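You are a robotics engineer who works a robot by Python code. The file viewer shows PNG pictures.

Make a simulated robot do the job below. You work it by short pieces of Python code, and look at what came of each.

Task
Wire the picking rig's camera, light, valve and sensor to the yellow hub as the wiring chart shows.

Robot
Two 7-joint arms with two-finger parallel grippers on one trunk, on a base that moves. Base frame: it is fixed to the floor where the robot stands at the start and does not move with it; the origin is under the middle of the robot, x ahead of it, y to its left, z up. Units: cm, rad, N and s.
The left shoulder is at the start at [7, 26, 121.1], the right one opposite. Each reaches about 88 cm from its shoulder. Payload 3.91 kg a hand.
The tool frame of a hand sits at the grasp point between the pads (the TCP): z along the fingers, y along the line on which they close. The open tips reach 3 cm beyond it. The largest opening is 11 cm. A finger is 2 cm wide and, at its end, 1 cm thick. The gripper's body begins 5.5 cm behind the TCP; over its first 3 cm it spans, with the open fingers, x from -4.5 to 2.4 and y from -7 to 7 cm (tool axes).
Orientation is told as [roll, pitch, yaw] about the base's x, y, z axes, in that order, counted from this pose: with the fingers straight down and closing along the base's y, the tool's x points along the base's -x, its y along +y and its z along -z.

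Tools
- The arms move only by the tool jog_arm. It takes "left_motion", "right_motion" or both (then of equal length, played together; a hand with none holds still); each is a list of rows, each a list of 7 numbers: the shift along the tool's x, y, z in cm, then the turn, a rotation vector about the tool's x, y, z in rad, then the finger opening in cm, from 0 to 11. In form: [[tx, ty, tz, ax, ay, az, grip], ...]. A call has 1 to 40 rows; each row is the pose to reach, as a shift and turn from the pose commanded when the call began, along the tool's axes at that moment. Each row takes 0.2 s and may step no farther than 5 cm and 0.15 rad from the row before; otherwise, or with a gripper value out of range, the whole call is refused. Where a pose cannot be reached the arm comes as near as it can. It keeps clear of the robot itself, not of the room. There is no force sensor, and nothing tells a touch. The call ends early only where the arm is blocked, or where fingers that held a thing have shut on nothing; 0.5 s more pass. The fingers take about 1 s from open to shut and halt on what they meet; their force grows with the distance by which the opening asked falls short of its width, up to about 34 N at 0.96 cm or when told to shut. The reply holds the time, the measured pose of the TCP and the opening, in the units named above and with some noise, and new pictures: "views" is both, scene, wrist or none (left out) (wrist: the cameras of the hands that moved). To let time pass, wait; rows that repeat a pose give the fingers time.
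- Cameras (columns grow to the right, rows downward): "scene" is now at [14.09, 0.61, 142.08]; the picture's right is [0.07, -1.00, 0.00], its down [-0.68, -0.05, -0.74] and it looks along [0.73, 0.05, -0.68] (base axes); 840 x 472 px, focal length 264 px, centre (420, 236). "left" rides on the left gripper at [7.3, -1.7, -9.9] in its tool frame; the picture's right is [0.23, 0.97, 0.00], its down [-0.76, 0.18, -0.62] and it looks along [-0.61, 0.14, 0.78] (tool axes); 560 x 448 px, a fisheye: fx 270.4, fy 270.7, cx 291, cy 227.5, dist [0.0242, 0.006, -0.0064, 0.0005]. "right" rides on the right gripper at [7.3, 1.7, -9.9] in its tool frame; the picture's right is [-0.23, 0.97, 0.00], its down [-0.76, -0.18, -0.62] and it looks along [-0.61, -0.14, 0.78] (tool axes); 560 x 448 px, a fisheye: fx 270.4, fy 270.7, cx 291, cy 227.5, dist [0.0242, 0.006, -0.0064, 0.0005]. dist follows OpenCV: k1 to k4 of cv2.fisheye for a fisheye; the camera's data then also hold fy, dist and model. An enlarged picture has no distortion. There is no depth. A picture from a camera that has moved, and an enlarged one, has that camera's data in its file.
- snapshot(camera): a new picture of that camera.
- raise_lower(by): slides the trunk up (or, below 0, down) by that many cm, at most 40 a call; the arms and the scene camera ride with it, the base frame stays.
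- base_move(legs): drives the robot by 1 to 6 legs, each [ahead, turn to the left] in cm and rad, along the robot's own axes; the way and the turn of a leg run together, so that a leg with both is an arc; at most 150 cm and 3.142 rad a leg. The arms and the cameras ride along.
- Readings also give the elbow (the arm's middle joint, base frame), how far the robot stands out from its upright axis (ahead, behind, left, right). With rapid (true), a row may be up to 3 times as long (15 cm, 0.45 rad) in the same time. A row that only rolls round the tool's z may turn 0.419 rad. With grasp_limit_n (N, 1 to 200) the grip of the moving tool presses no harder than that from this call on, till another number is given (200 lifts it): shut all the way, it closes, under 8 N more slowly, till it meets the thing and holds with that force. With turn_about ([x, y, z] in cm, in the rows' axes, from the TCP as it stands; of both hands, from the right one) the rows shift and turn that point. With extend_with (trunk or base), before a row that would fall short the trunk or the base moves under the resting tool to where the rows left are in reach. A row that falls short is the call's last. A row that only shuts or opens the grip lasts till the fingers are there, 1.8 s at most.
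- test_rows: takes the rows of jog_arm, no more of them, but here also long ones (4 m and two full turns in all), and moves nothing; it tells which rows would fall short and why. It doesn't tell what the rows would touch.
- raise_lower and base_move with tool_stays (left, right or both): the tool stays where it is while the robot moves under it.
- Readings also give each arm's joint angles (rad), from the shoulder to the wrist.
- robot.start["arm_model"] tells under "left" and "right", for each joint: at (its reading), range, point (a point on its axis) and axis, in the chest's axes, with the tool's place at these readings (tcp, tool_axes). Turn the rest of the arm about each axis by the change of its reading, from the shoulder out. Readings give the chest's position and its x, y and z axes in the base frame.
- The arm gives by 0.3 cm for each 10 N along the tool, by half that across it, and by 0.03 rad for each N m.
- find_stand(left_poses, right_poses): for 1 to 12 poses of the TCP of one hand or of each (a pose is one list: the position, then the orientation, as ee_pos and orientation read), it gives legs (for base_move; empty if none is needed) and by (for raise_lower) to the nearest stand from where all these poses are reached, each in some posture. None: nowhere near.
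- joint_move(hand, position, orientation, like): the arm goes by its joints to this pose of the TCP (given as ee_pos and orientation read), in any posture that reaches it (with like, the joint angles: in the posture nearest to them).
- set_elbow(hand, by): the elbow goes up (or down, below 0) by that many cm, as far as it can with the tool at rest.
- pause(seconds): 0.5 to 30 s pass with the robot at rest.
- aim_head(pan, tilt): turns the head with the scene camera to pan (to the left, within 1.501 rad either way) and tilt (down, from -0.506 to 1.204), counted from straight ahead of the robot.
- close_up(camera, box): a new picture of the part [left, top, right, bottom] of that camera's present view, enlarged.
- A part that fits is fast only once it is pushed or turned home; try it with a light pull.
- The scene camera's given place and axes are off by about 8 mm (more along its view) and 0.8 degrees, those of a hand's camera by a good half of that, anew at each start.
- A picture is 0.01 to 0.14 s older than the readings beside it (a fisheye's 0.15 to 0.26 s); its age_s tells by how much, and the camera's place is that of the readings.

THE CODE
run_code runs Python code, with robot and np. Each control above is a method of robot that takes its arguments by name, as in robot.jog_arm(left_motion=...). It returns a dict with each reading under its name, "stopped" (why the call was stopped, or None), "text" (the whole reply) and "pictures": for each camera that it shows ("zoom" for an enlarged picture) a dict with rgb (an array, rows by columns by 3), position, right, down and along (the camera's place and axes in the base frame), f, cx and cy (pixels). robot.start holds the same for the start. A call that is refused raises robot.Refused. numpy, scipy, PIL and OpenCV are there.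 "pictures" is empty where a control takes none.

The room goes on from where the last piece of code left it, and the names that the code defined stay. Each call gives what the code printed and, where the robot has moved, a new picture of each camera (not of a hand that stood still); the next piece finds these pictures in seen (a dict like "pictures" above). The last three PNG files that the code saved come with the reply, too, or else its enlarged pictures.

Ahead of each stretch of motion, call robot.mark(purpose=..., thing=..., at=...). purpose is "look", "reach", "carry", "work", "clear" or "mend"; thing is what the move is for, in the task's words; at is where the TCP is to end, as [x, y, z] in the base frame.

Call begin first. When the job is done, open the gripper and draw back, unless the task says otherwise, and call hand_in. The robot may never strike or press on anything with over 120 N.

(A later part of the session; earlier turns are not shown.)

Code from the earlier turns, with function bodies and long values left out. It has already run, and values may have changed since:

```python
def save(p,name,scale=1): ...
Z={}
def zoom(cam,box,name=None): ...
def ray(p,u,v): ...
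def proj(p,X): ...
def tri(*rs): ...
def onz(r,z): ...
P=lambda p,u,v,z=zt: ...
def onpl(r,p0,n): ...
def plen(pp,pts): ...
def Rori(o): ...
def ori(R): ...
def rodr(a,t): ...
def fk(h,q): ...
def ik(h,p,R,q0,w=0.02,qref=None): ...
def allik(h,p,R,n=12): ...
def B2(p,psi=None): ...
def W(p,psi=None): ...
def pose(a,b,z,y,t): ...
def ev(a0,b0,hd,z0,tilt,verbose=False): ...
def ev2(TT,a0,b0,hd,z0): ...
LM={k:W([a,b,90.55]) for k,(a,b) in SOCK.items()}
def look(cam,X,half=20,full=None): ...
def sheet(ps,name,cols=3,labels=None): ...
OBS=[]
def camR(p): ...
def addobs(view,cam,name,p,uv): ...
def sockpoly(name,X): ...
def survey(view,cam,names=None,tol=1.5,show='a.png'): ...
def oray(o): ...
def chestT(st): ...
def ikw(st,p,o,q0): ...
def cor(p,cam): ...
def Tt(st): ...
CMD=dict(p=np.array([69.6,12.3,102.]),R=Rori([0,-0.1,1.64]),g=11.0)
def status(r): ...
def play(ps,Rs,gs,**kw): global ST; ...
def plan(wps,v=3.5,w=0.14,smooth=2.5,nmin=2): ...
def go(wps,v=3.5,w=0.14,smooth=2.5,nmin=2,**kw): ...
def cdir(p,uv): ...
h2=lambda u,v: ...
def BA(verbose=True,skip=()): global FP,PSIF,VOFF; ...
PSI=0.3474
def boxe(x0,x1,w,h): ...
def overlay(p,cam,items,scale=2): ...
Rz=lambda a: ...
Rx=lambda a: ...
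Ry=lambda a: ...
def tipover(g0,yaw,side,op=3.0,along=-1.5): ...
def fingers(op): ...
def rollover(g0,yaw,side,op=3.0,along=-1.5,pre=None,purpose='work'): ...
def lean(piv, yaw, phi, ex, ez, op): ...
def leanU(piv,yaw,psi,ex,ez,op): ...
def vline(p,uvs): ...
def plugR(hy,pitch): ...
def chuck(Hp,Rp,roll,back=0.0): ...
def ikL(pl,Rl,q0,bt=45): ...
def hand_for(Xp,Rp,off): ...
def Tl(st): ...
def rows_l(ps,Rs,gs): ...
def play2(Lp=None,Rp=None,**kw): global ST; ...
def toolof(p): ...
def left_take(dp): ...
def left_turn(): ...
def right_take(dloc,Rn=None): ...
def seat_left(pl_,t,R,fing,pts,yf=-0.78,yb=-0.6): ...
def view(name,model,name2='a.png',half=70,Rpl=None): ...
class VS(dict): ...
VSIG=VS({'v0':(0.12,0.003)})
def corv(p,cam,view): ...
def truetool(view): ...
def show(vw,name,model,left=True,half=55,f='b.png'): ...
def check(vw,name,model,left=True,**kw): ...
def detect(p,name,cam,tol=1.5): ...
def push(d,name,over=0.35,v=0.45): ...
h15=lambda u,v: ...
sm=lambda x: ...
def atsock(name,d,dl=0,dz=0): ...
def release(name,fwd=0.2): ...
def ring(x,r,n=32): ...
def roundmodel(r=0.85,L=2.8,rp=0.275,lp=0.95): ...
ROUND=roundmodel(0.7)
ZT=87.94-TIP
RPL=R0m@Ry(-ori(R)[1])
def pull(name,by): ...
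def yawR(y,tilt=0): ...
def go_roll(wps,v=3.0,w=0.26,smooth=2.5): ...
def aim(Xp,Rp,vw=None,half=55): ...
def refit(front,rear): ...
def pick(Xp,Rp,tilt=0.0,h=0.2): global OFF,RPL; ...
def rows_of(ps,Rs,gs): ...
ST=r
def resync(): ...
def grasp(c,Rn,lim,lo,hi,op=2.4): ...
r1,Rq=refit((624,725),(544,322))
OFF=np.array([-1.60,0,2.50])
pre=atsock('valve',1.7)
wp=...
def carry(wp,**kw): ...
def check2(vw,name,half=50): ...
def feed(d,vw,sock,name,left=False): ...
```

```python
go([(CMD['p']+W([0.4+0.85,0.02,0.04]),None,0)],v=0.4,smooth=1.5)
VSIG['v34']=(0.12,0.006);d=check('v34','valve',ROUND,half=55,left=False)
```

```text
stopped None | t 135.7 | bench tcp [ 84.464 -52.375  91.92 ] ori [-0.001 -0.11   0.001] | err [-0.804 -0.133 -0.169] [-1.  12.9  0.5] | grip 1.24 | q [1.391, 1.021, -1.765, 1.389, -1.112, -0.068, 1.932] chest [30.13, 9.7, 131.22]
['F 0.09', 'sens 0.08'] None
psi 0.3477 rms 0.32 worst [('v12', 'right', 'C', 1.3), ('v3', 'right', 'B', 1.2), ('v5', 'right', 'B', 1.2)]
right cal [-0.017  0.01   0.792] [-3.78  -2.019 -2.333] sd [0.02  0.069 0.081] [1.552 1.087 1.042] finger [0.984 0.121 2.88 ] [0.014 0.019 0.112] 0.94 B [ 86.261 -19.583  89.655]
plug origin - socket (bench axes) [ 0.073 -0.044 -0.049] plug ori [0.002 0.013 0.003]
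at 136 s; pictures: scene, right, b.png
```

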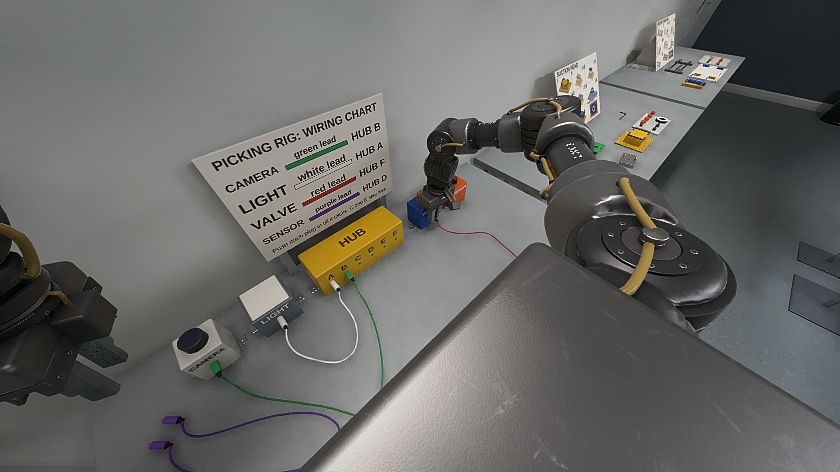

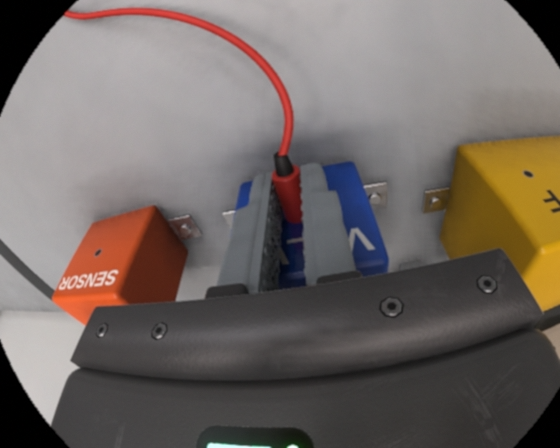

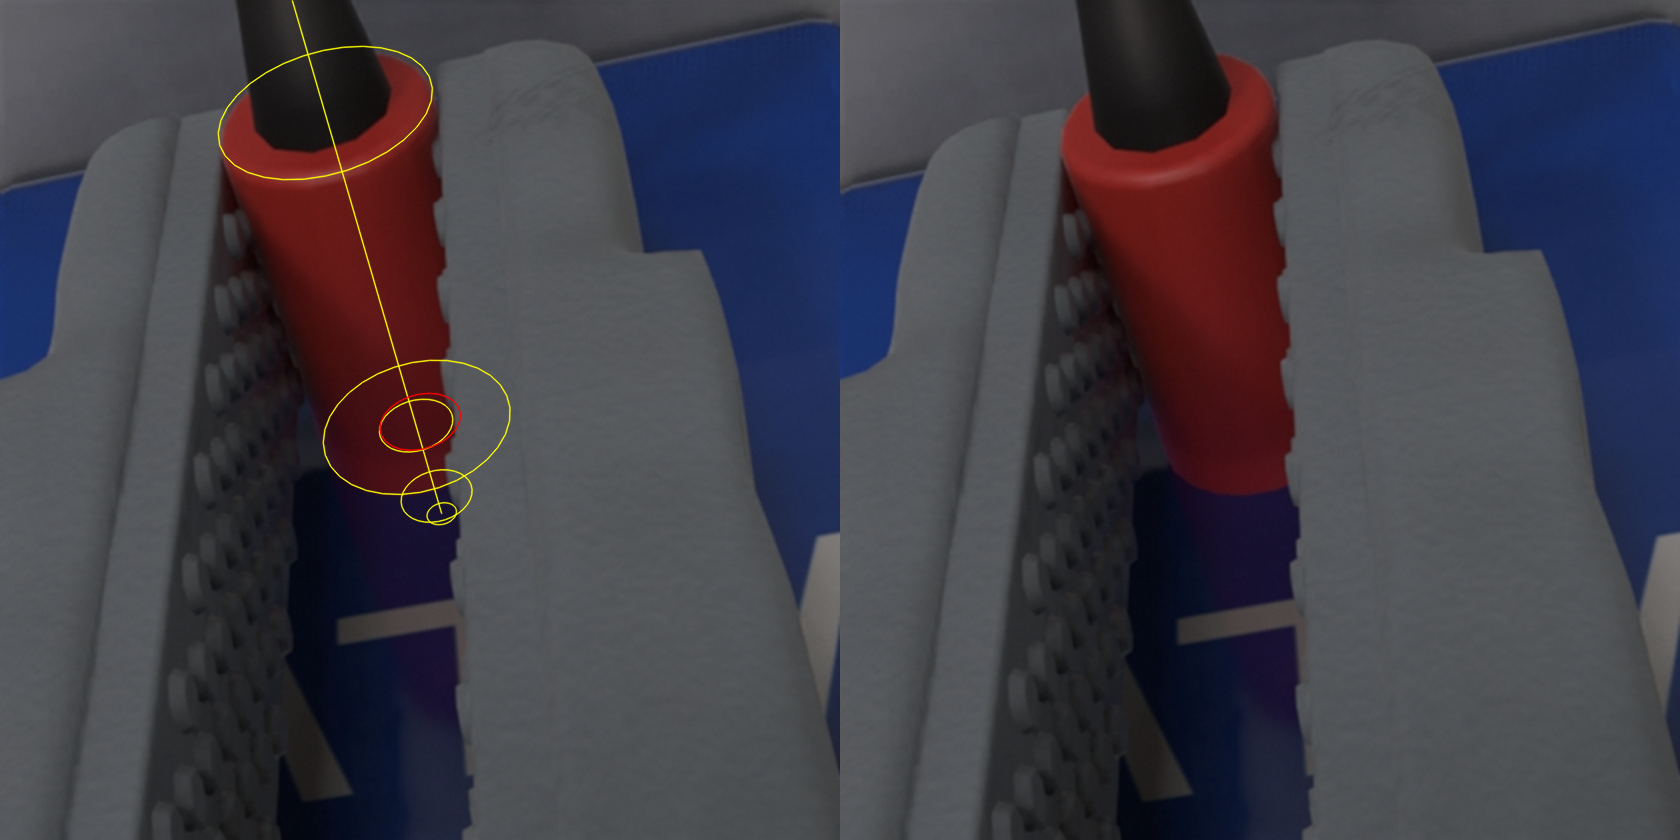

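```python
pull('red lead: light pull at the valve',1.05)
VSIG['v35']=(0.12,0.006);d2=check('v35','valve',ROUND,half=55,left=False)
assert d2[0]>d[0]-0.07
p0=release('red lead at the valve',0.2)
robot.mark(purpose='reach',thing='red lead: its second plug',at=[float(x) for x in W([51.5,-61,88.2])])
go([(p0+W([-1.0,0,3.4]),None,3.0),(W([76,-54,99]),yawR(0.8,0.05),3.0),(W([55,-60,98]),yawR(2.6),3.0)],v=3,w=0.147,smooth=2)
print(survey('v36','right',tol=0.7,show=None));BA(False)
aim(W([50.5,-59.5,ZT+0.7]),Rz(PSI+2.6),'v36',55)
```

```text
stopped None | t 136.6 | bench tcp [ 84.427 -52.362  91.88 ] ori [-0.002 -0.127  0.001] | err [ 0.208 -0.119 -0.209] [-2.  -4.1  0.4] | grip 1.24 | q [1.388, 1.042, -1.758, 1.428, -1.098, -0.091, 1.946] chest [30.55, 9.78, 131.28]
['F 0.12', 'sens 0.08'] None
psi 0.3477 rms 0.32 worst [('v12', 'right', 'C', 1.3), ('v3', 'right', 'B', 1.2), ('v5', 'right', 'B', 1.2)]
right cal [-0.017  0.011  0.793] [-3.742 -2.016 -2.347] sd [0.02  0.069 0.08 ] [1.55  1.08  1.025] finger [0.984 0.121 2.88 ] [0.014 0.019 0.112] 0.94 B [ 86.262 -19.581  89.655]
plug origin - socket (bench axes) [ 0.079  0.029 -0.056] plug ori [-0.003 -0.004 -0.001]
stopped None | t 137.3 | bench tcp [ 84.25  -52.351  91.75 ] ori [ 0.005 -0.118 -0.003] | err [-0.169 -0.108 -0.339] [ 5.   4.9 -2.8] | grip 2.95 | q [1.386, 1.038, -1.758, 1.417, -1.101, -0.08, 1.941] chest [30.34, 9.67, 131.21]
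stopped None | t 142.0 | bench tcp [ 54.916 -60.139  98.07 ] ori [0.005 0.001 2.604] | err [-0.084 -0.139  0.07 ] [-4.8  1.7  3.6] | grip 2.95 | q [1.426, 1.799, -1.74, 2.098, -1.288, -0.127, -0.759] chest [30.34, 9.66, 131.18]
[]
psi 0.3477 rms 0.32 worst [('v12', 'right', 'C', 1.3), ('v3', 'right', 'B', 1.2), ('v5', 'right', 'B', 1.2)]
right cal [-0.017  0.011  0.793] [-3.742 -2.016 -2.347] sd [0.02  0.069 0.08 ] [1.55  1.08  1.025] finger [0.984 0.121 2.88 ] [0.014 0.019 0.112] 0.94 B [ 86.262 -19.581  89.655]
at 142 s; pictures: scene, right, b.png, a.png
```

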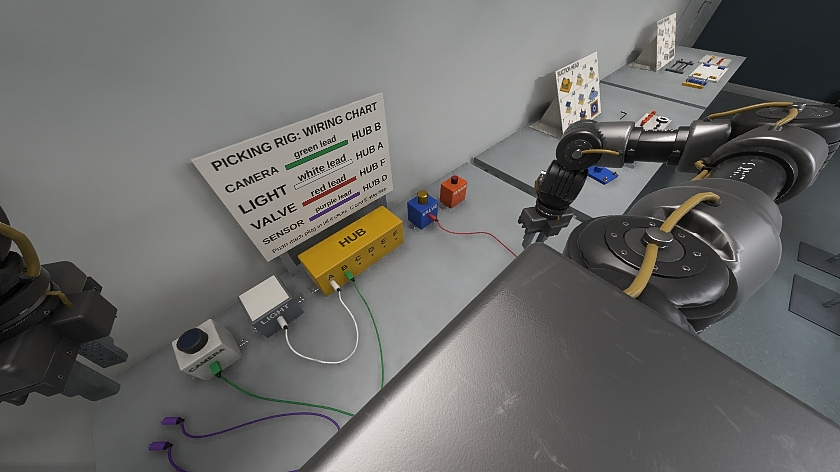

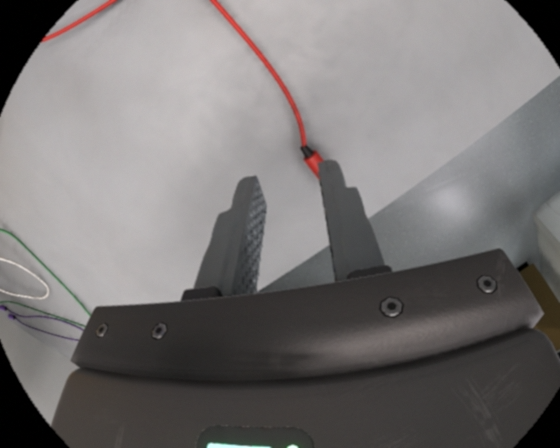

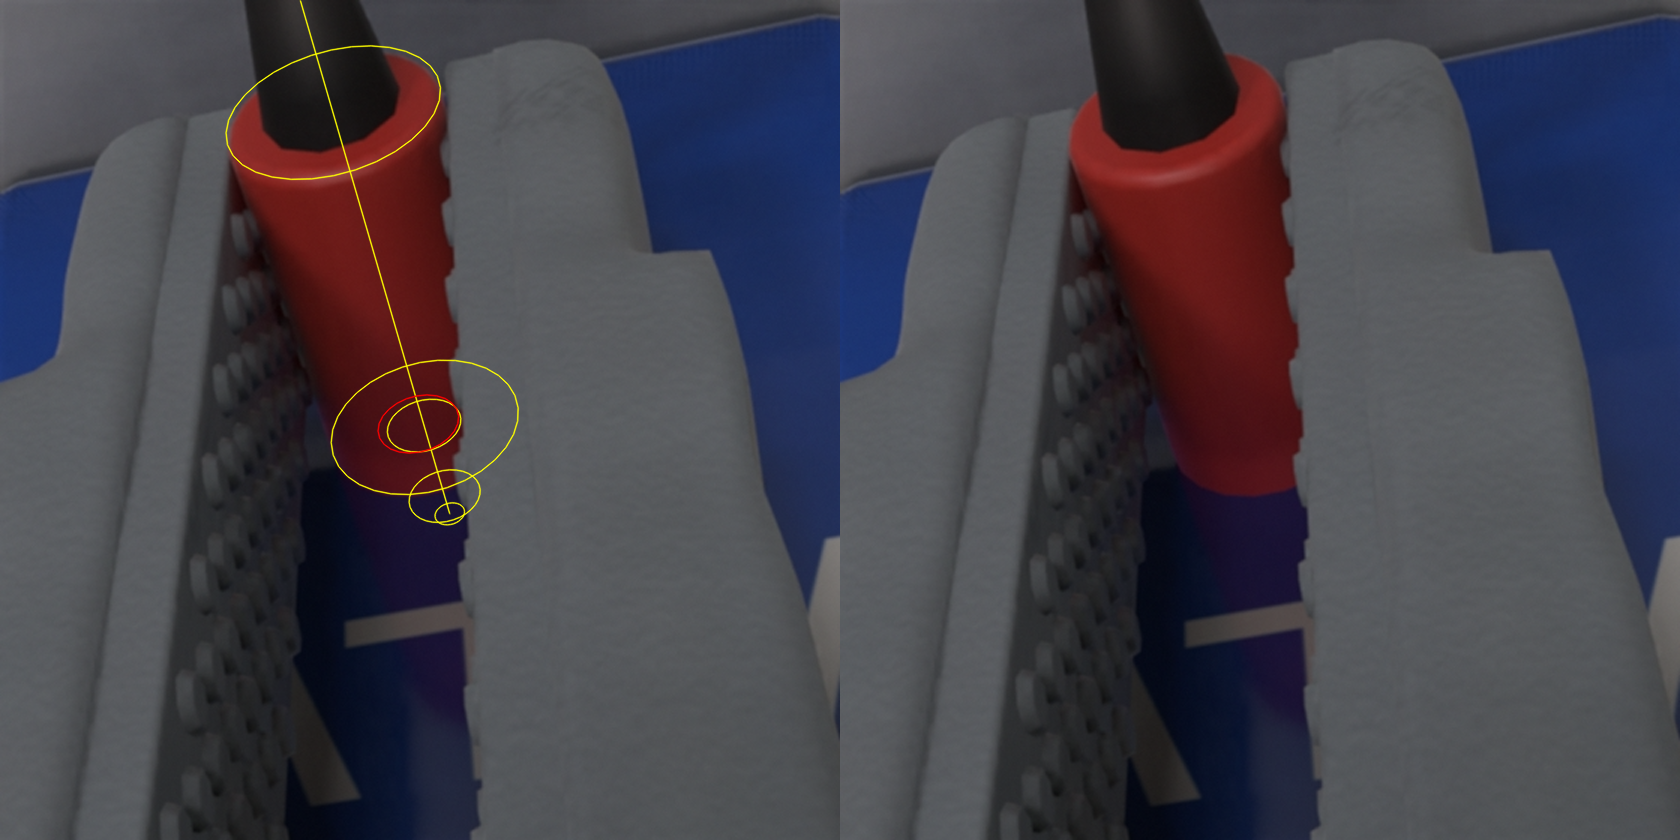

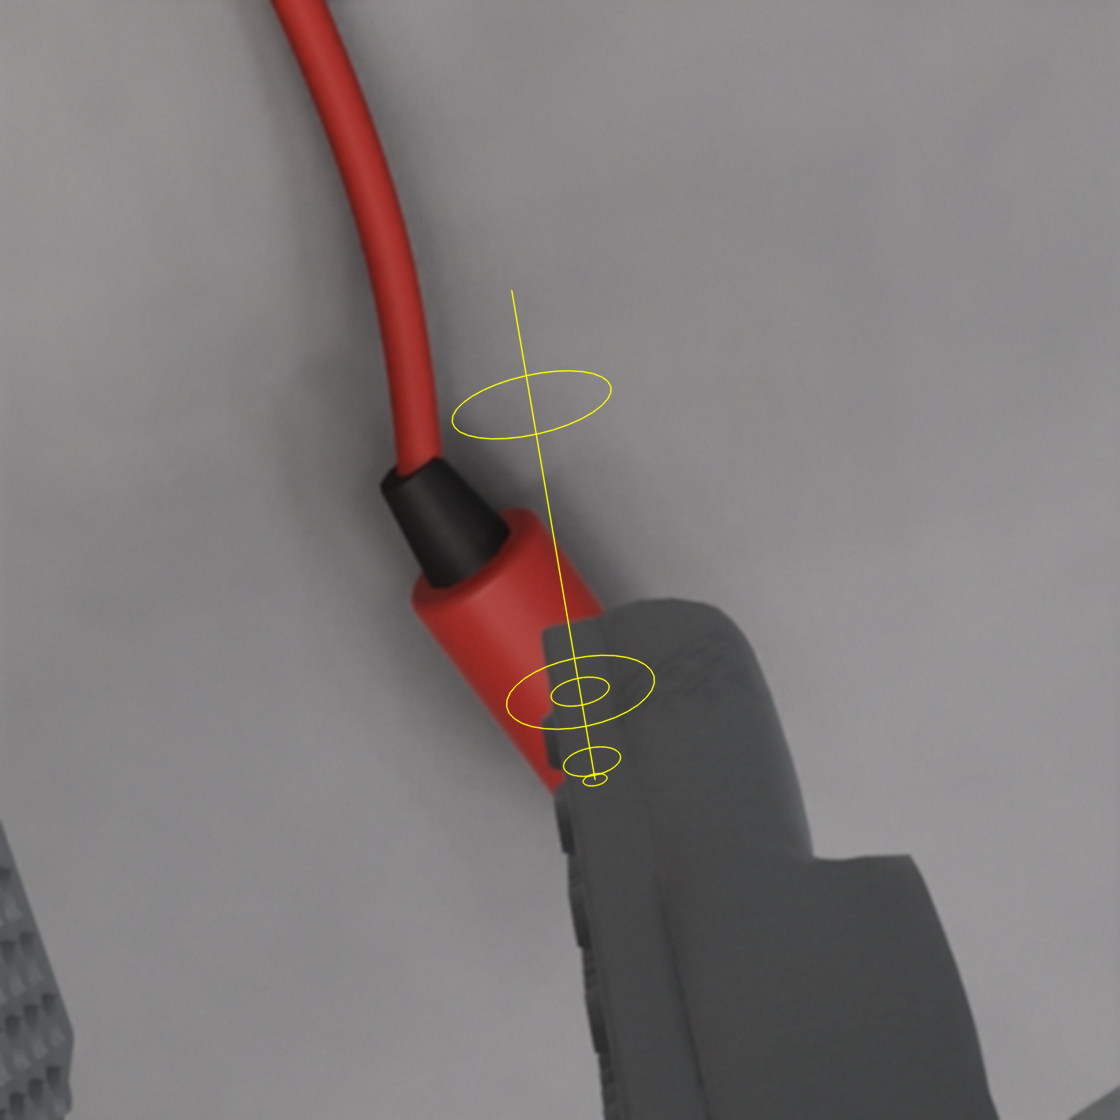

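```python
p=Z['aim'];g=lambda u,v:onz(ray(p,*h2(u,v)),ZT+0.7)
e_=g(554,793)-g(413,604);Rq=Rz(np.arctan2(e_[1],e_[0]));r2=g(477,559)+Rq@[2.78,0,0];print(B2(r2),np.arctan2(e_[1],e_[0])-PSI)
sheet([overlay(p,'right',[(ROUND,r2,Rq,(255,255,0))],1.5)],'b.png')
pick(r2,Rq,tilt=0.0,h=0.2)
```

```text
[ 49.398 -59.293  85.762] -3.2762576508337724
stopped None | t 144.8 | bench tcp [ 50.909 -59.72   88.04 ] ori [-0.003 -0.004 -3.272] | err [-0.074 -0.212 -0.1  ] [3.5 3.6 3.9] | grip 1.26 | q [1.264, 1.738, -2.065, 1.998, -0.806, -0.25, -1.297] chest [30.34, 9.67, 131.19]
OFF [-1.562 -0.     2.324] tilt 0.006602289891484814
at 145 s; pictures: scene, right, b.png, a.png
```

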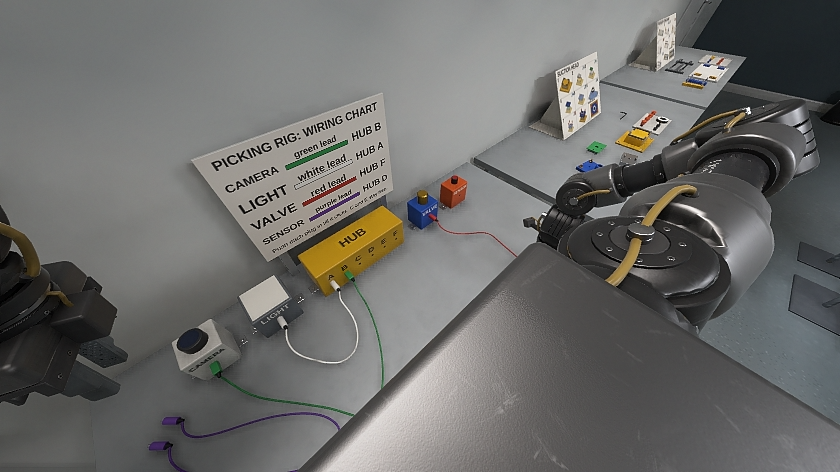

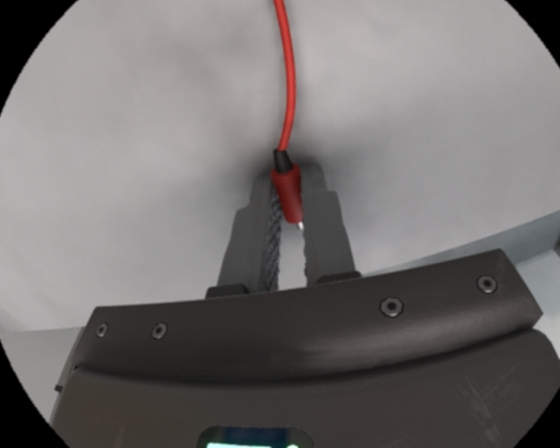

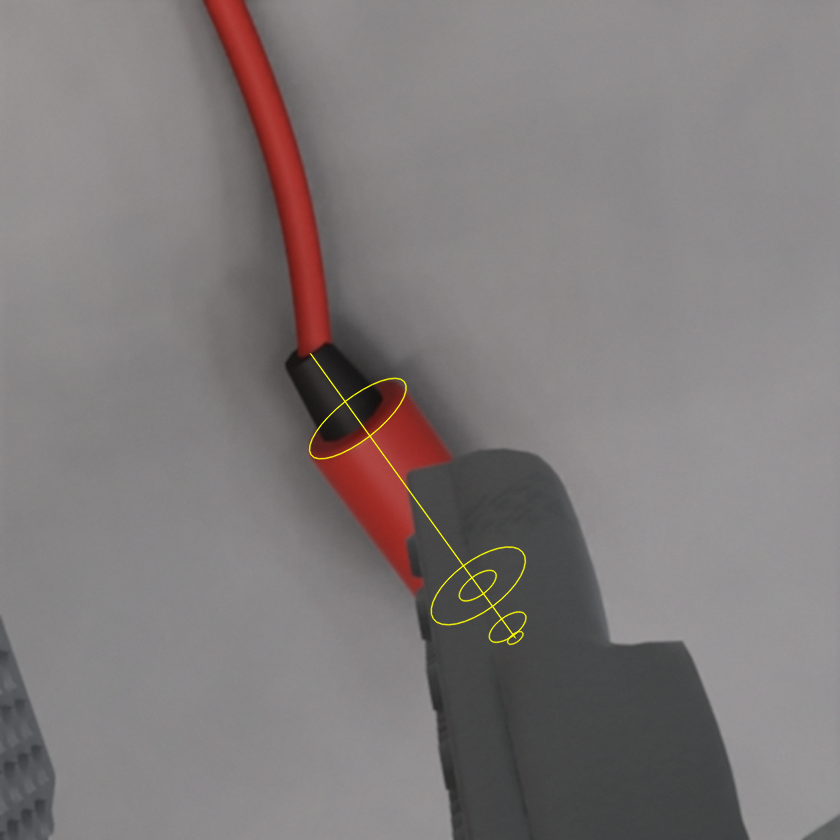

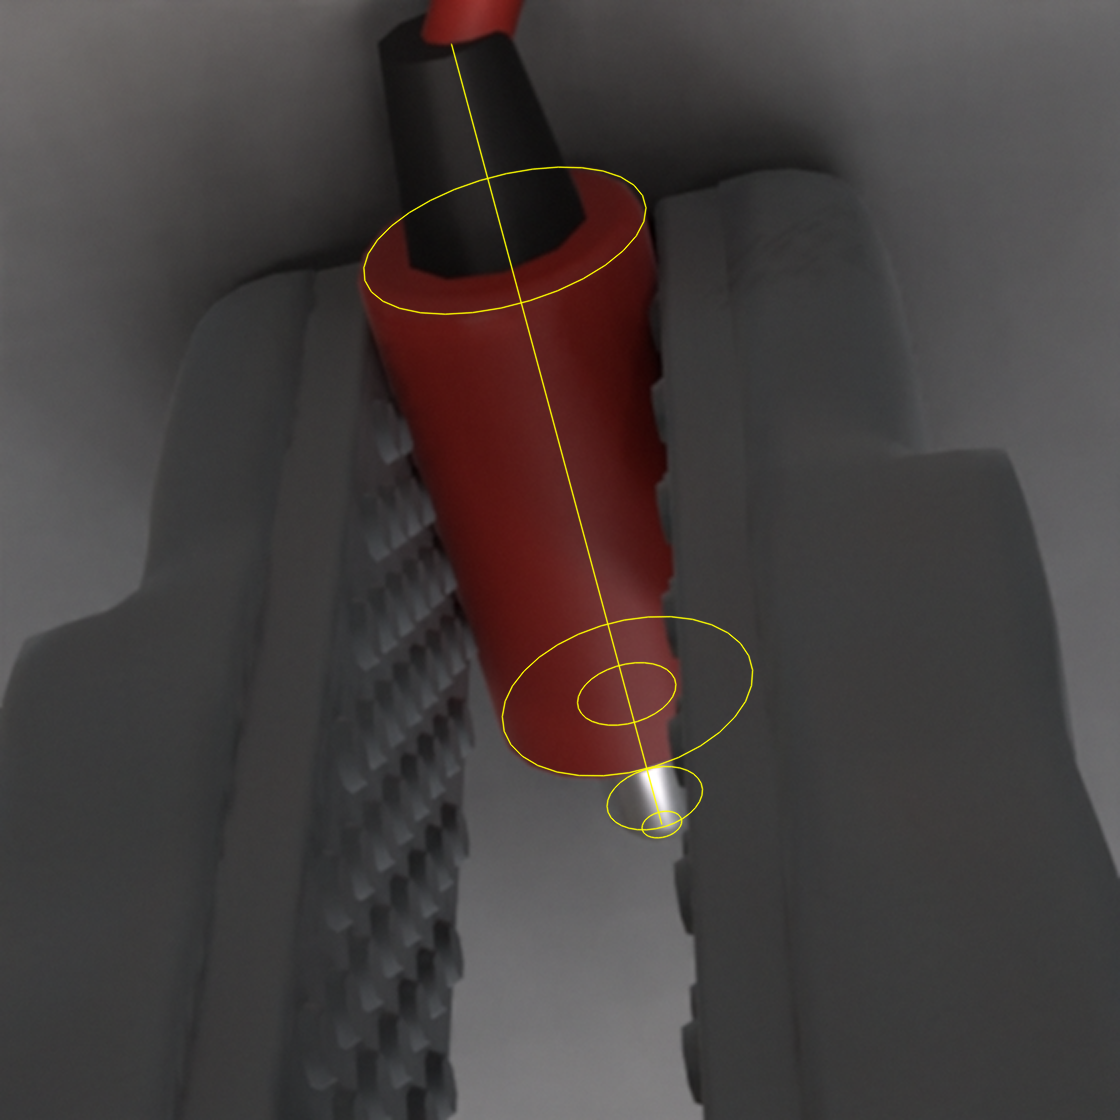

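```python
OFF=np.array([-1.51,0,2.25])
pre=atsock('F',1.7,0.08,0.08)
robot.mark(purpose='carry',thing='red lead: plug to hub F',at=[float(x) for x in atsock('F',0)[0]])
carry([(CMD['p']+W([1.5,1,4]),yawR(2.8),0),(W([62,-47,95.5]),yawR(1.6),0),(W([72,-39,94.5]),yawR(0.5),0),(W([79.5,-37.6,92.6]),yawR(0.02),0),pre])
d=check2('v37','F')
```

```text
25 every row is in reach
stopped None | t 150.1 | bench tcp [ 82.838 -37.599  91.56 ] ori [ 0.001 -0.006  0.003] | err [-0.205 -0.094 -0.416] [1.  0.6 2.6] | grip 1.26 | q [1.435, 0.806, -1.819, 1.632, -1.225, -0.117, 2.379] chest [30.49, 9.71, 131.07]
['C 0.12', 'D 0.07', 'E 0.10', 'sens 0.10']
['C 0.06', 'D 0.04', 'E 0.07', 'sens 0.07'] None
psi 0.3481 rms 0.32 worst [('v12', 'right', 'C', 1.3), ('v5', 'right', 'B', 1.2), ('v3', 'right', 'B', 1.2)]
right cal [-0.015 -0.003  0.789] [-3.914 -2.114 -2.771] sd [0.02  0.068 0.08 ] [1.546 1.036 1.013] finger [0.986 0.126 2.902] [0.014 0.019 0.111] 1.02 B [ 86.277 -19.585  89.647]
plug origin - socket (bench axes) [-2.277  0.045 -0.172] plug ori [-0.002  0.003  0.006]
at 150 s; pictures: scene, right, b.png, c.png
```

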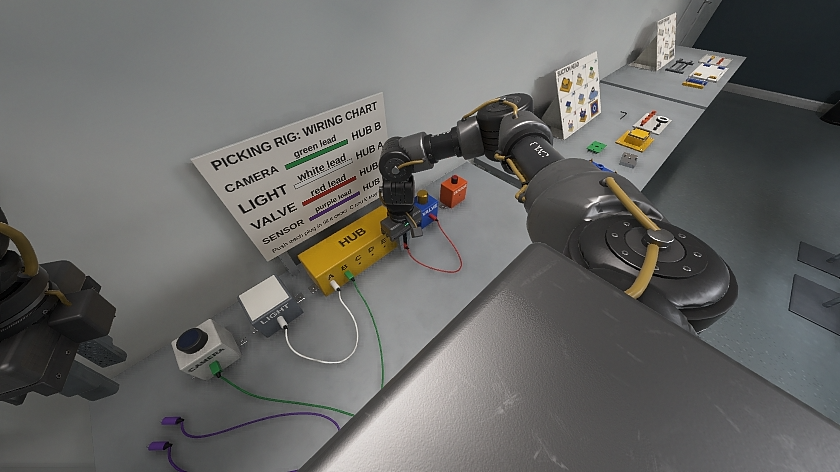

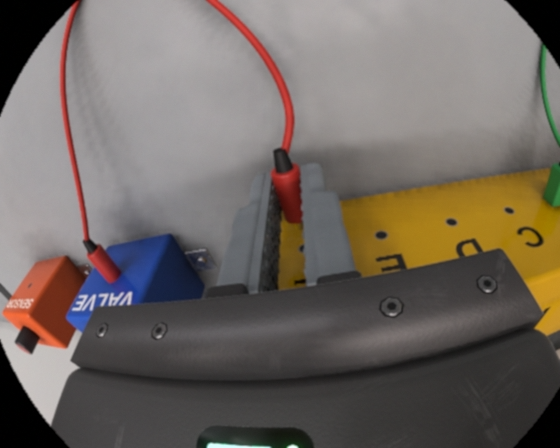

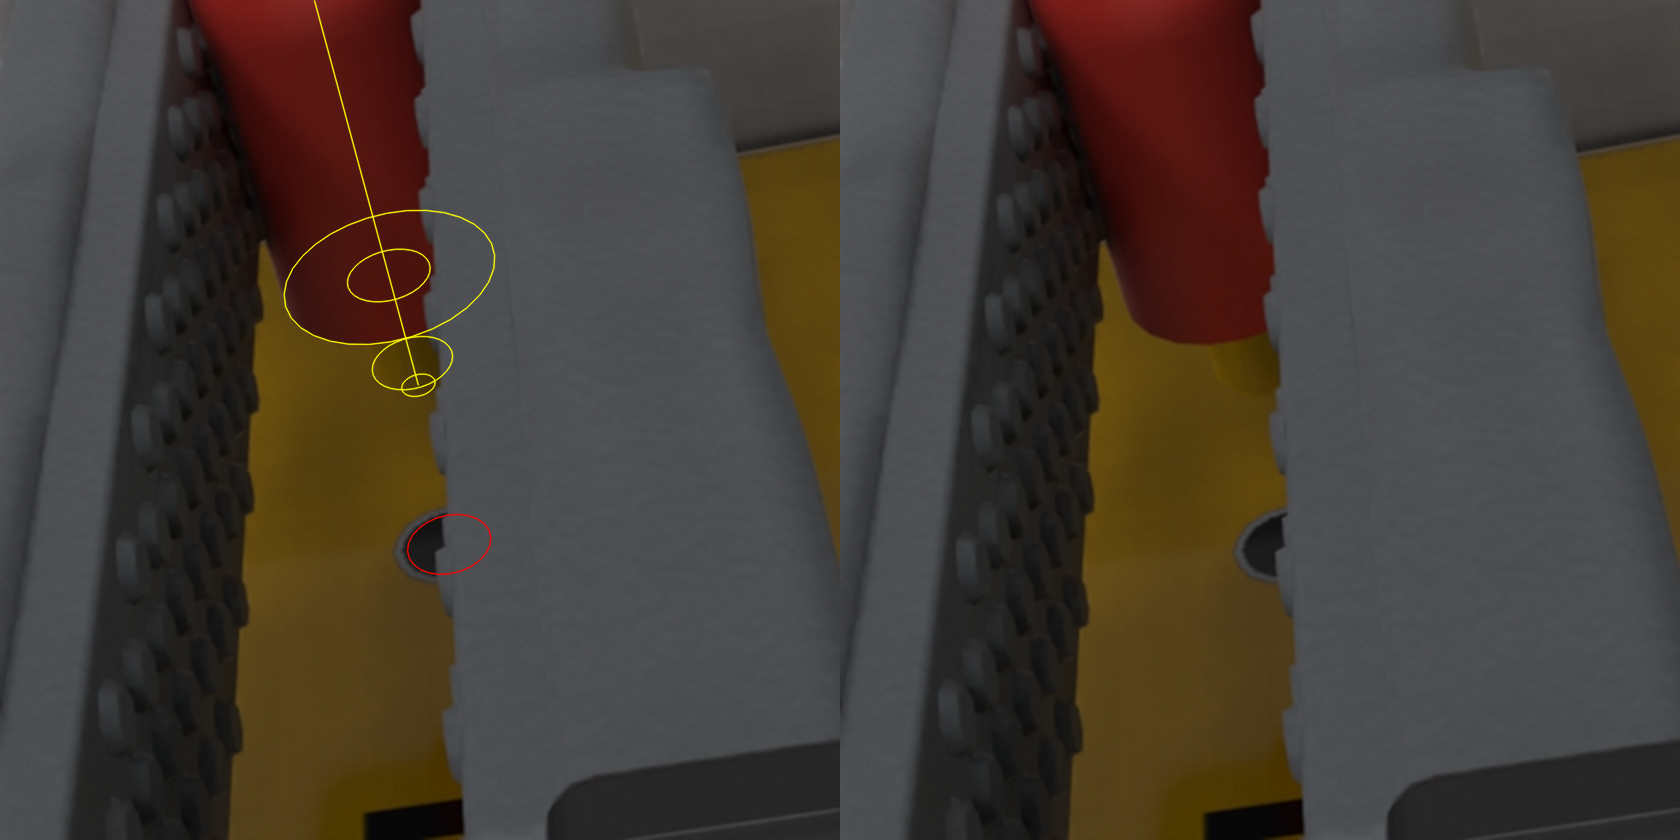

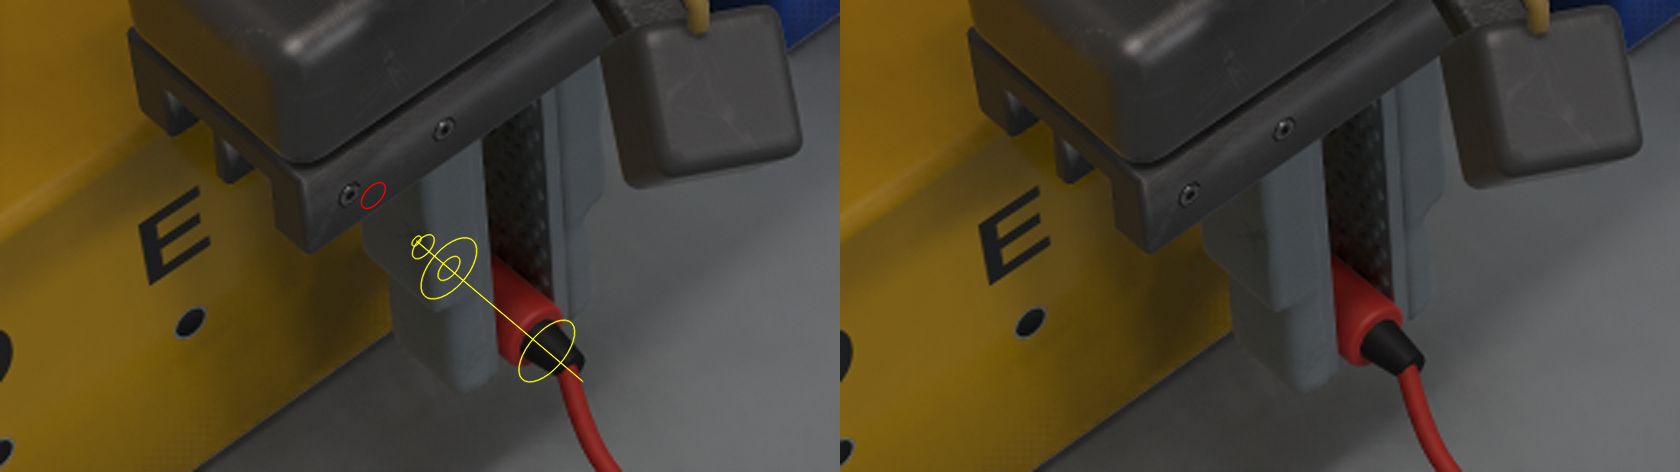

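```python
OBS[:]=[o for o in OBS if o['view']!='v37']
r=robot.pause(seconds=0.5);ST=r;status(r)
d=check2('v38','F');print(VOFF[('v38','right')],VOFF[('v38','scene')])
```

```text
stopped None | t 150.6 | bench tcp [ 82.829 -37.595  91.58 ] ori [ 0.002 -0.007  0.006] | err [-0.214 -0.091 -0.396] [ 2.  -0.4  5.6] | grip 1.26 | q [1.435, 0.808, -1.819, 1.635, -1.223, -0.119, 2.381] chest [30.49, 9.73, 131.07]
['C 0.12', 'D 0.12', 'E 0.10', 'sens 0.17']
['C 0.09', 'D 0.10', 'E 0.11', 'sens 0.12'] None
psi 0.3475 rms 0.32 worst [('v12', 'right', 'C', 1.3), ('v3', 'right', 'B', 1.2), ('v5', 'right', 'B', 1.2)]
right cal [-0.011  0.011  0.795] [-3.784 -2.358 -2.269] sd [0.019 0.068 0.08 ] [1.542 1.032 0.997] finger [0.984 0.12  2.877] [0.013 0.019 0.111] 0.92 B [ 86.26  -19.585  89.661]
plug origin - socket (bench axes) [-1.88   0.002 -0.205] plug ori [ 0.001 -0.001  0.004]
[ 0.066 -0.012  0.093  0.     0.    -0.   ] [-0.     0.003 -0.005  0.     0.    -0.001]
at 151 s; pictures: scene, b.png, c.png
```

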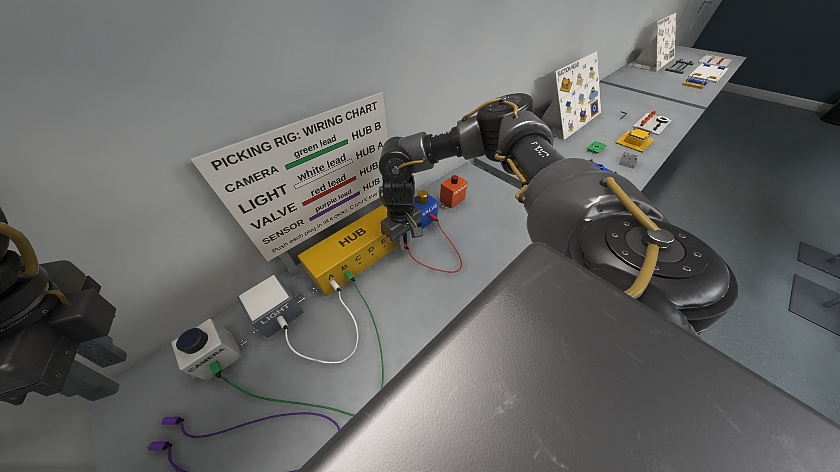

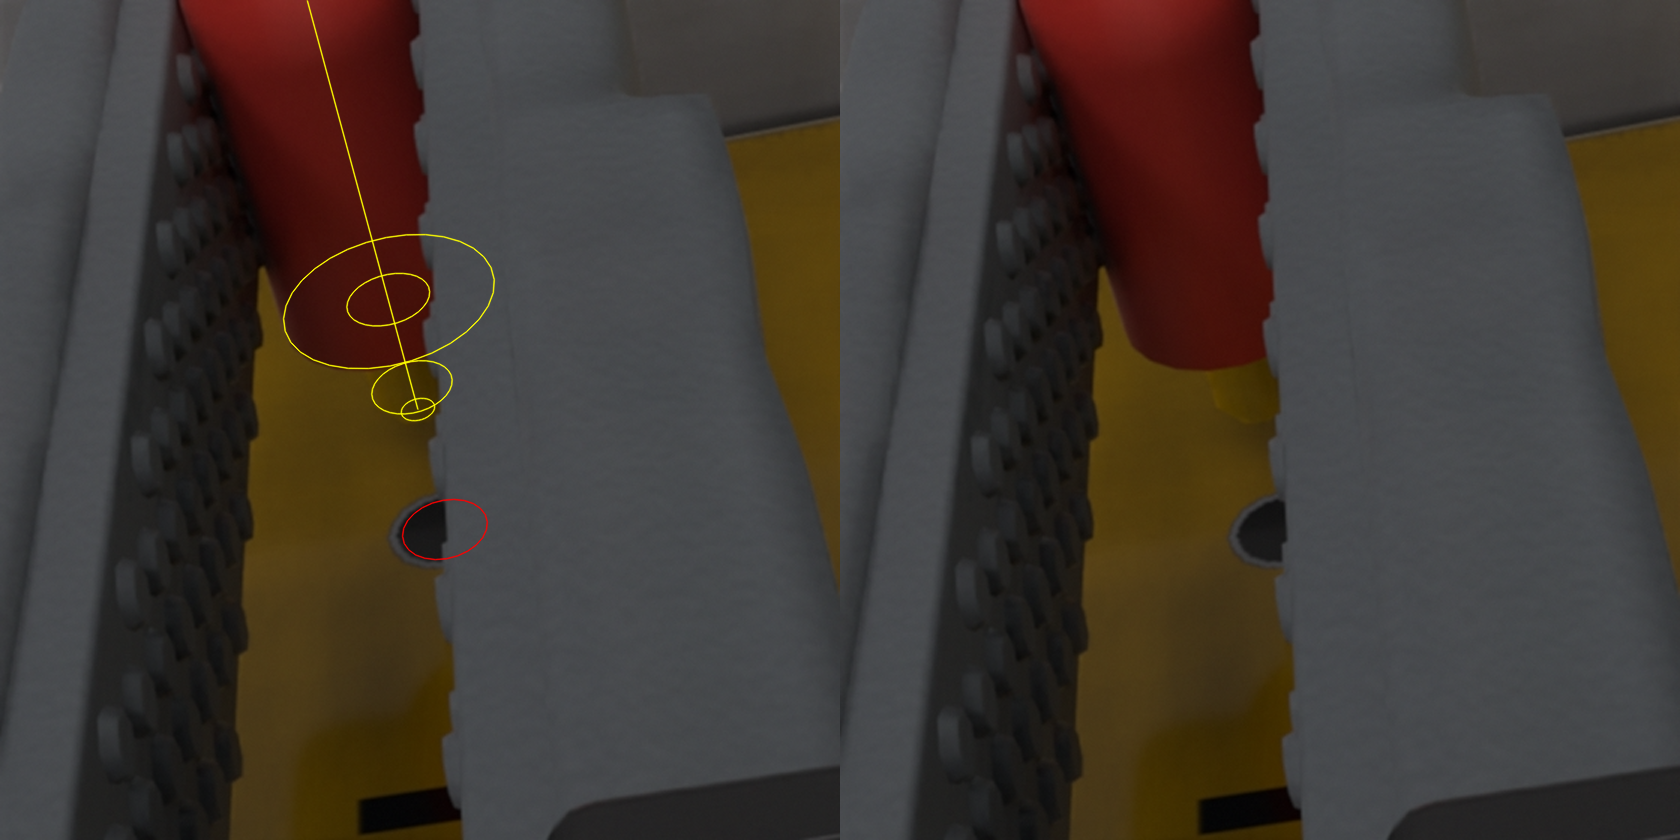

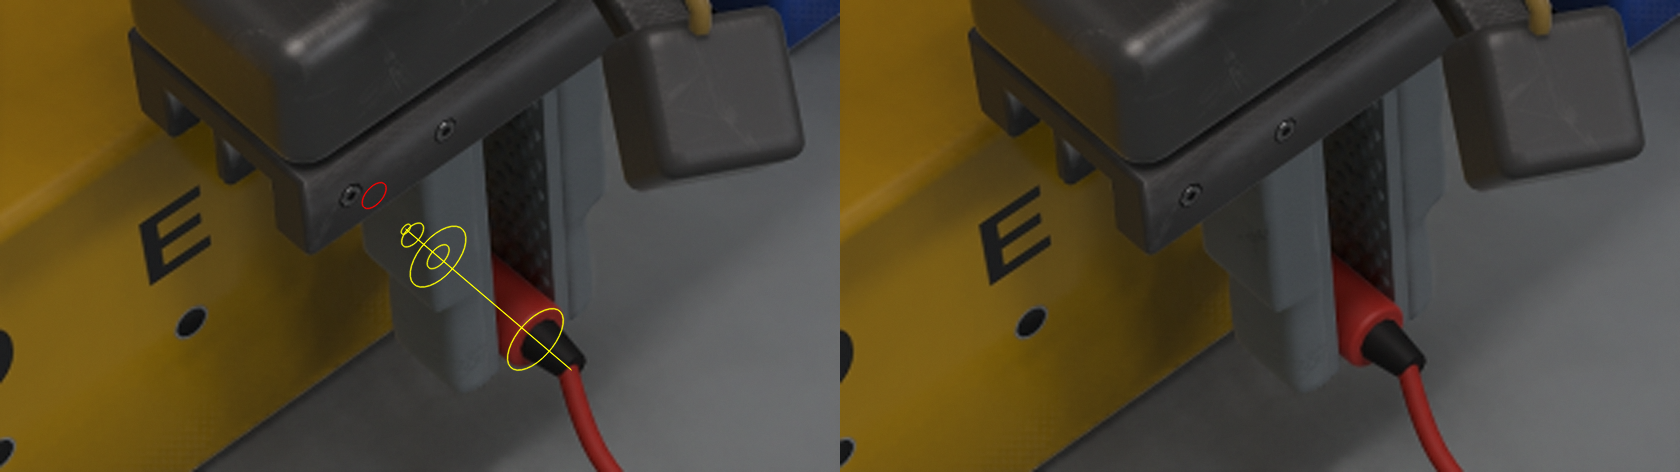

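```python
tg=CMD['p']+W([0.7,0,0.205])
robot.mark(purpose='work',thing='red plug into hub F',at=[float(x) for x in tg+W([1.2,0,0])])
go([(tg,None,0)],v=0.45,smooth=1.5)
d=check2('v39','F');print(d)
```

```text
stopped None | t 151.7 | bench tcp [ 83.534 -37.617  91.97 ] ori [ 0.002 -0.007  0.006] | err [-0.209 -0.112 -0.211] [ 2.  -0.4  5.6] | grip 1.26 | q [1.44, 0.798, -1.817, 1.607, -1.229, -0.106, 2.367] chest [30.49, 9.73, 131.07]
['C 0.12', 'D 0.13', 'E 0.10', 'sens 0.17']
['C 0.08', 'D 0.06', 'E 0.08', 'sens 0.12'] None
psi 0.3473 rms 0.31 worst [('v12', 'right', 'C', 1.3), ('v3', 'right', 'B', 1.2), ('v5', 'right', 'B', 1.2)]
right cal [-0.006  0.01   0.791] [-3.863 -2.683 -2.023] sd [0.019 0.068 0.08 ] [1.539 0.998 0.976] finger [0.984 0.121 2.878] [0.014 0.019 0.111] 0.95 B [ 86.261 -19.596  89.658]
plug origin - socket (bench axes) [-1.238  0.021  0.022] plug ori [ 0.002 -0.001  0.004]
[-1.238  0.021  0.022]
at 152 s; pictures: scene, right, b.png, c.png
```

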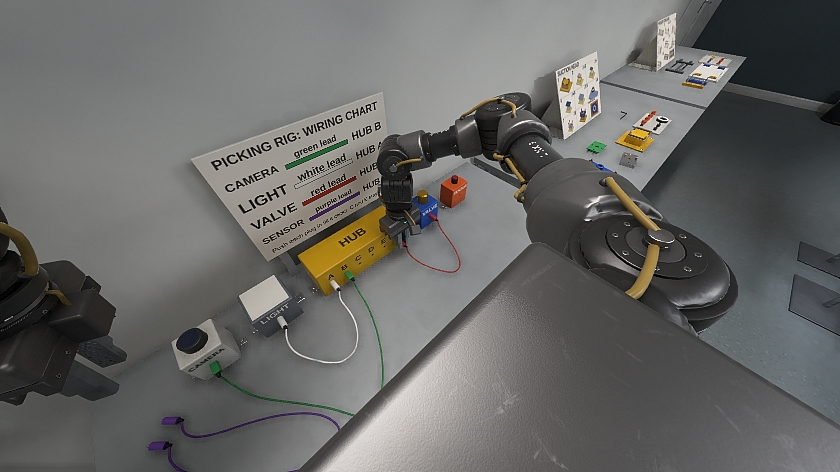

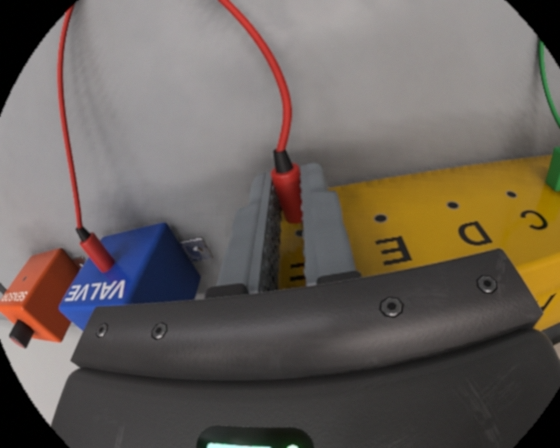

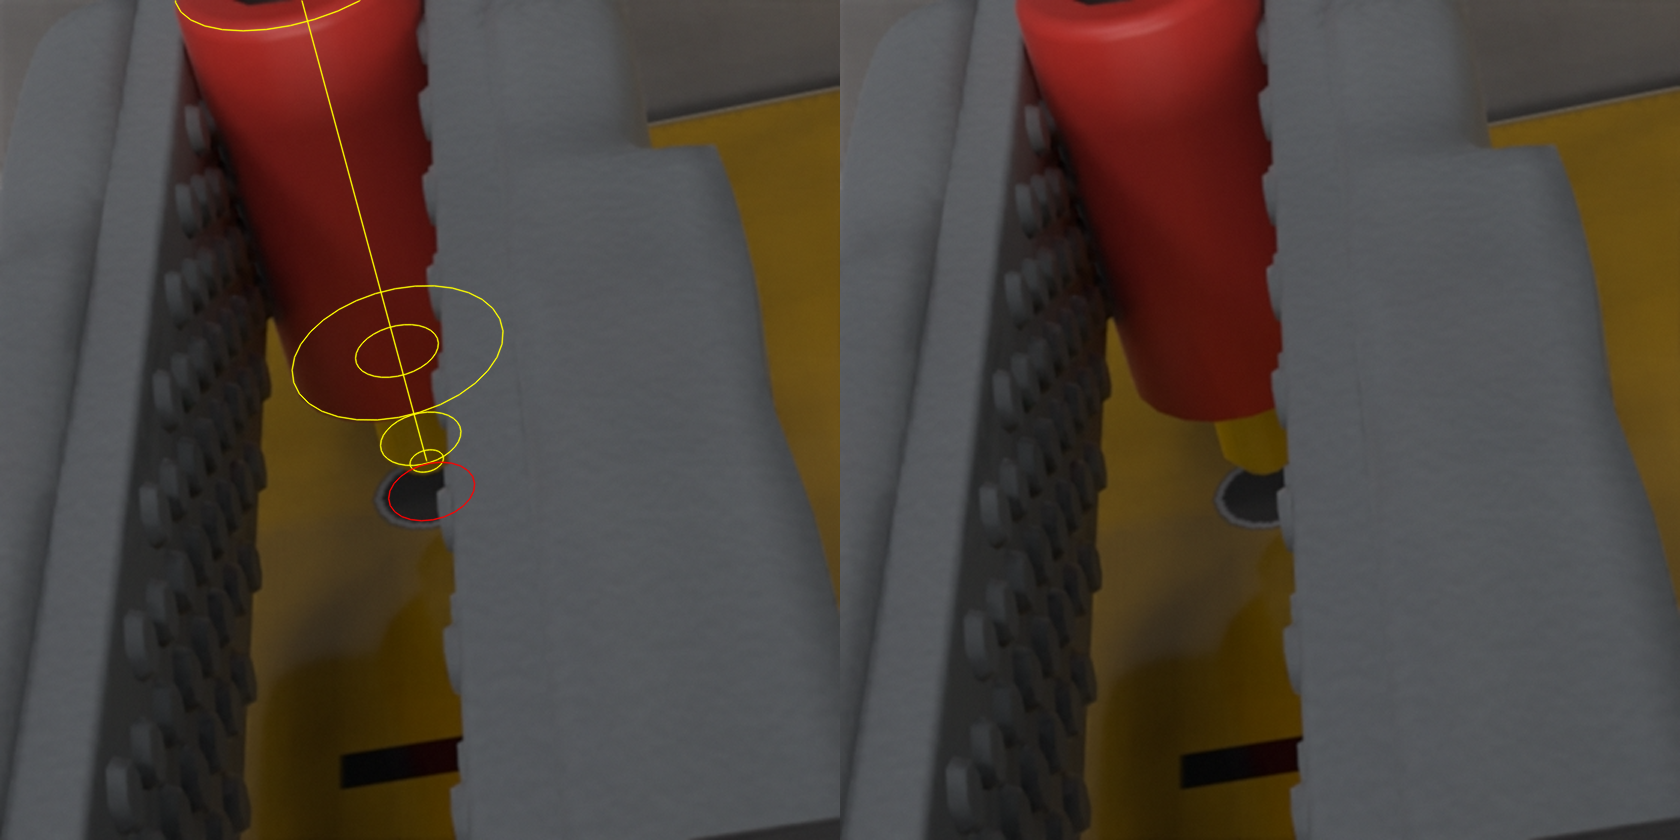

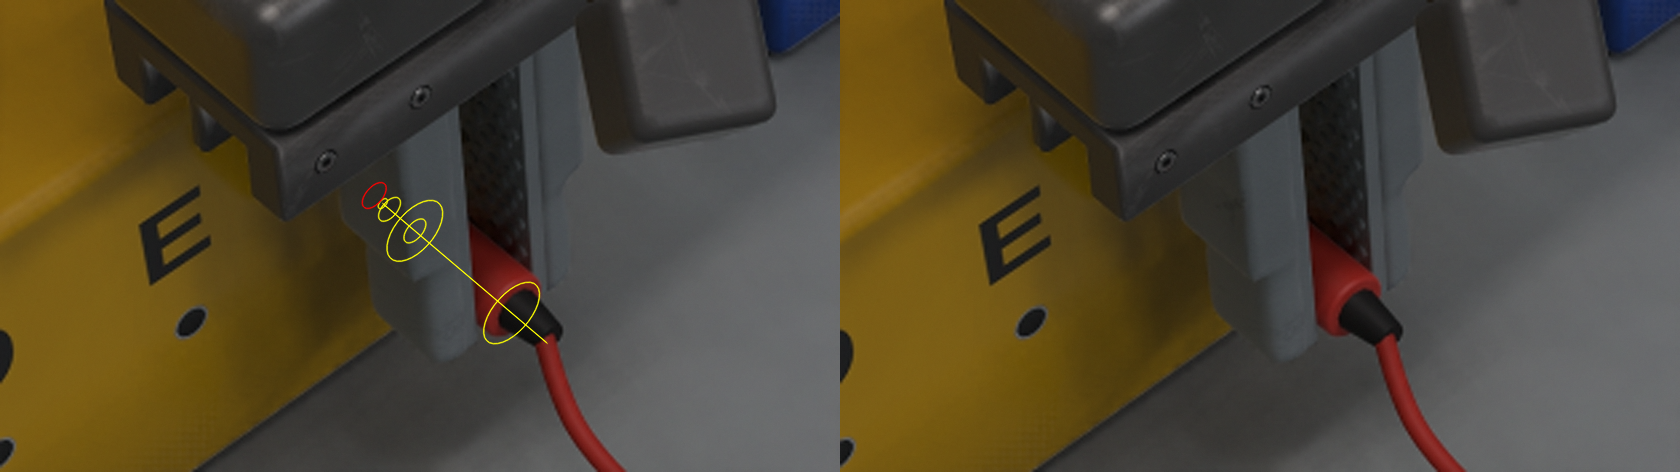

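```python
try:
    d=feed(d,'v40','F','red plug into hub F')
except AssertionError as e:
    print('assert',e)
```

```text
stopped None | t 152.8 | bench tcp [ 84.267 -37.616  91.93 ] ori [0.004 0.    0.006] | err [-0.313 -0.091 -0.229] [4.  6.6 5.6] | grip 1.26 | q [1.44, 0.778, -1.817, 1.566, -1.232, -0.087, 2.344] chest [30.46, 9.7, 131.07]
['C 0.09', 'D 0.06', 'E 0.07', 'sens 0.11'] None
psi 0.3474 rms 0.31 worst [('v12', 'right', 'C', 1.3), ('v3', 'right', 'B', 1.2), ('v5', 'right', 'B', 1.2)]
right cal [-0.005  0.007  0.794] [-3.877 -2.757 -2.124] sd [0.019 0.068 0.08 ] [1.536 0.98  0.965] finger [0.984 0.121 2.883] [0.014 0.019 0.111] 0.95 B [ 86.265 -19.594  89.655]
plug origin - socket (bench axes) [-0.621 -0.018 -0.045] plug ori [0.002 0.01  0.005]
stopped None | t 154.1 | bench tcp [ 84.818 -37.475  91.98 ] ori [0.006 0.011 0.009] | err [-1.012  0.05  -0.179] [ 5.9 17.6  8.6] | grip 1.26 | q [1.438, 0.756, -1.817, 1.511, -1.237, -0.065, 2.313] chest [30.26, 9.79, 130.96]
['C 0.10', 'D 0.09', 'E 0.08', 'sens 0.12'] None
psi 0.3475 rms 0.31 worst [('v12', 'right', 'C', 1.3), ('v3', 'right', 'B', 1.2), ('v5', 'right', 'B', 1.2)]
right cal [-0.005  0.007  0.795] [-3.86  -2.729 -2.153] sd [0.019 0.068 0.08 ] [1.534 0.971 0.959] finger [0.984 0.12  2.882] [0.013 0.019 0.111] 0.94 B [ 86.264 -19.592  89.655]
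plug origin - socket (bench axes) [ 0.082 -0.019 -0.056] plug ori [0.003 0.016 0.007]
at 154 s; pictures: scene, right, a.png, b.png
```

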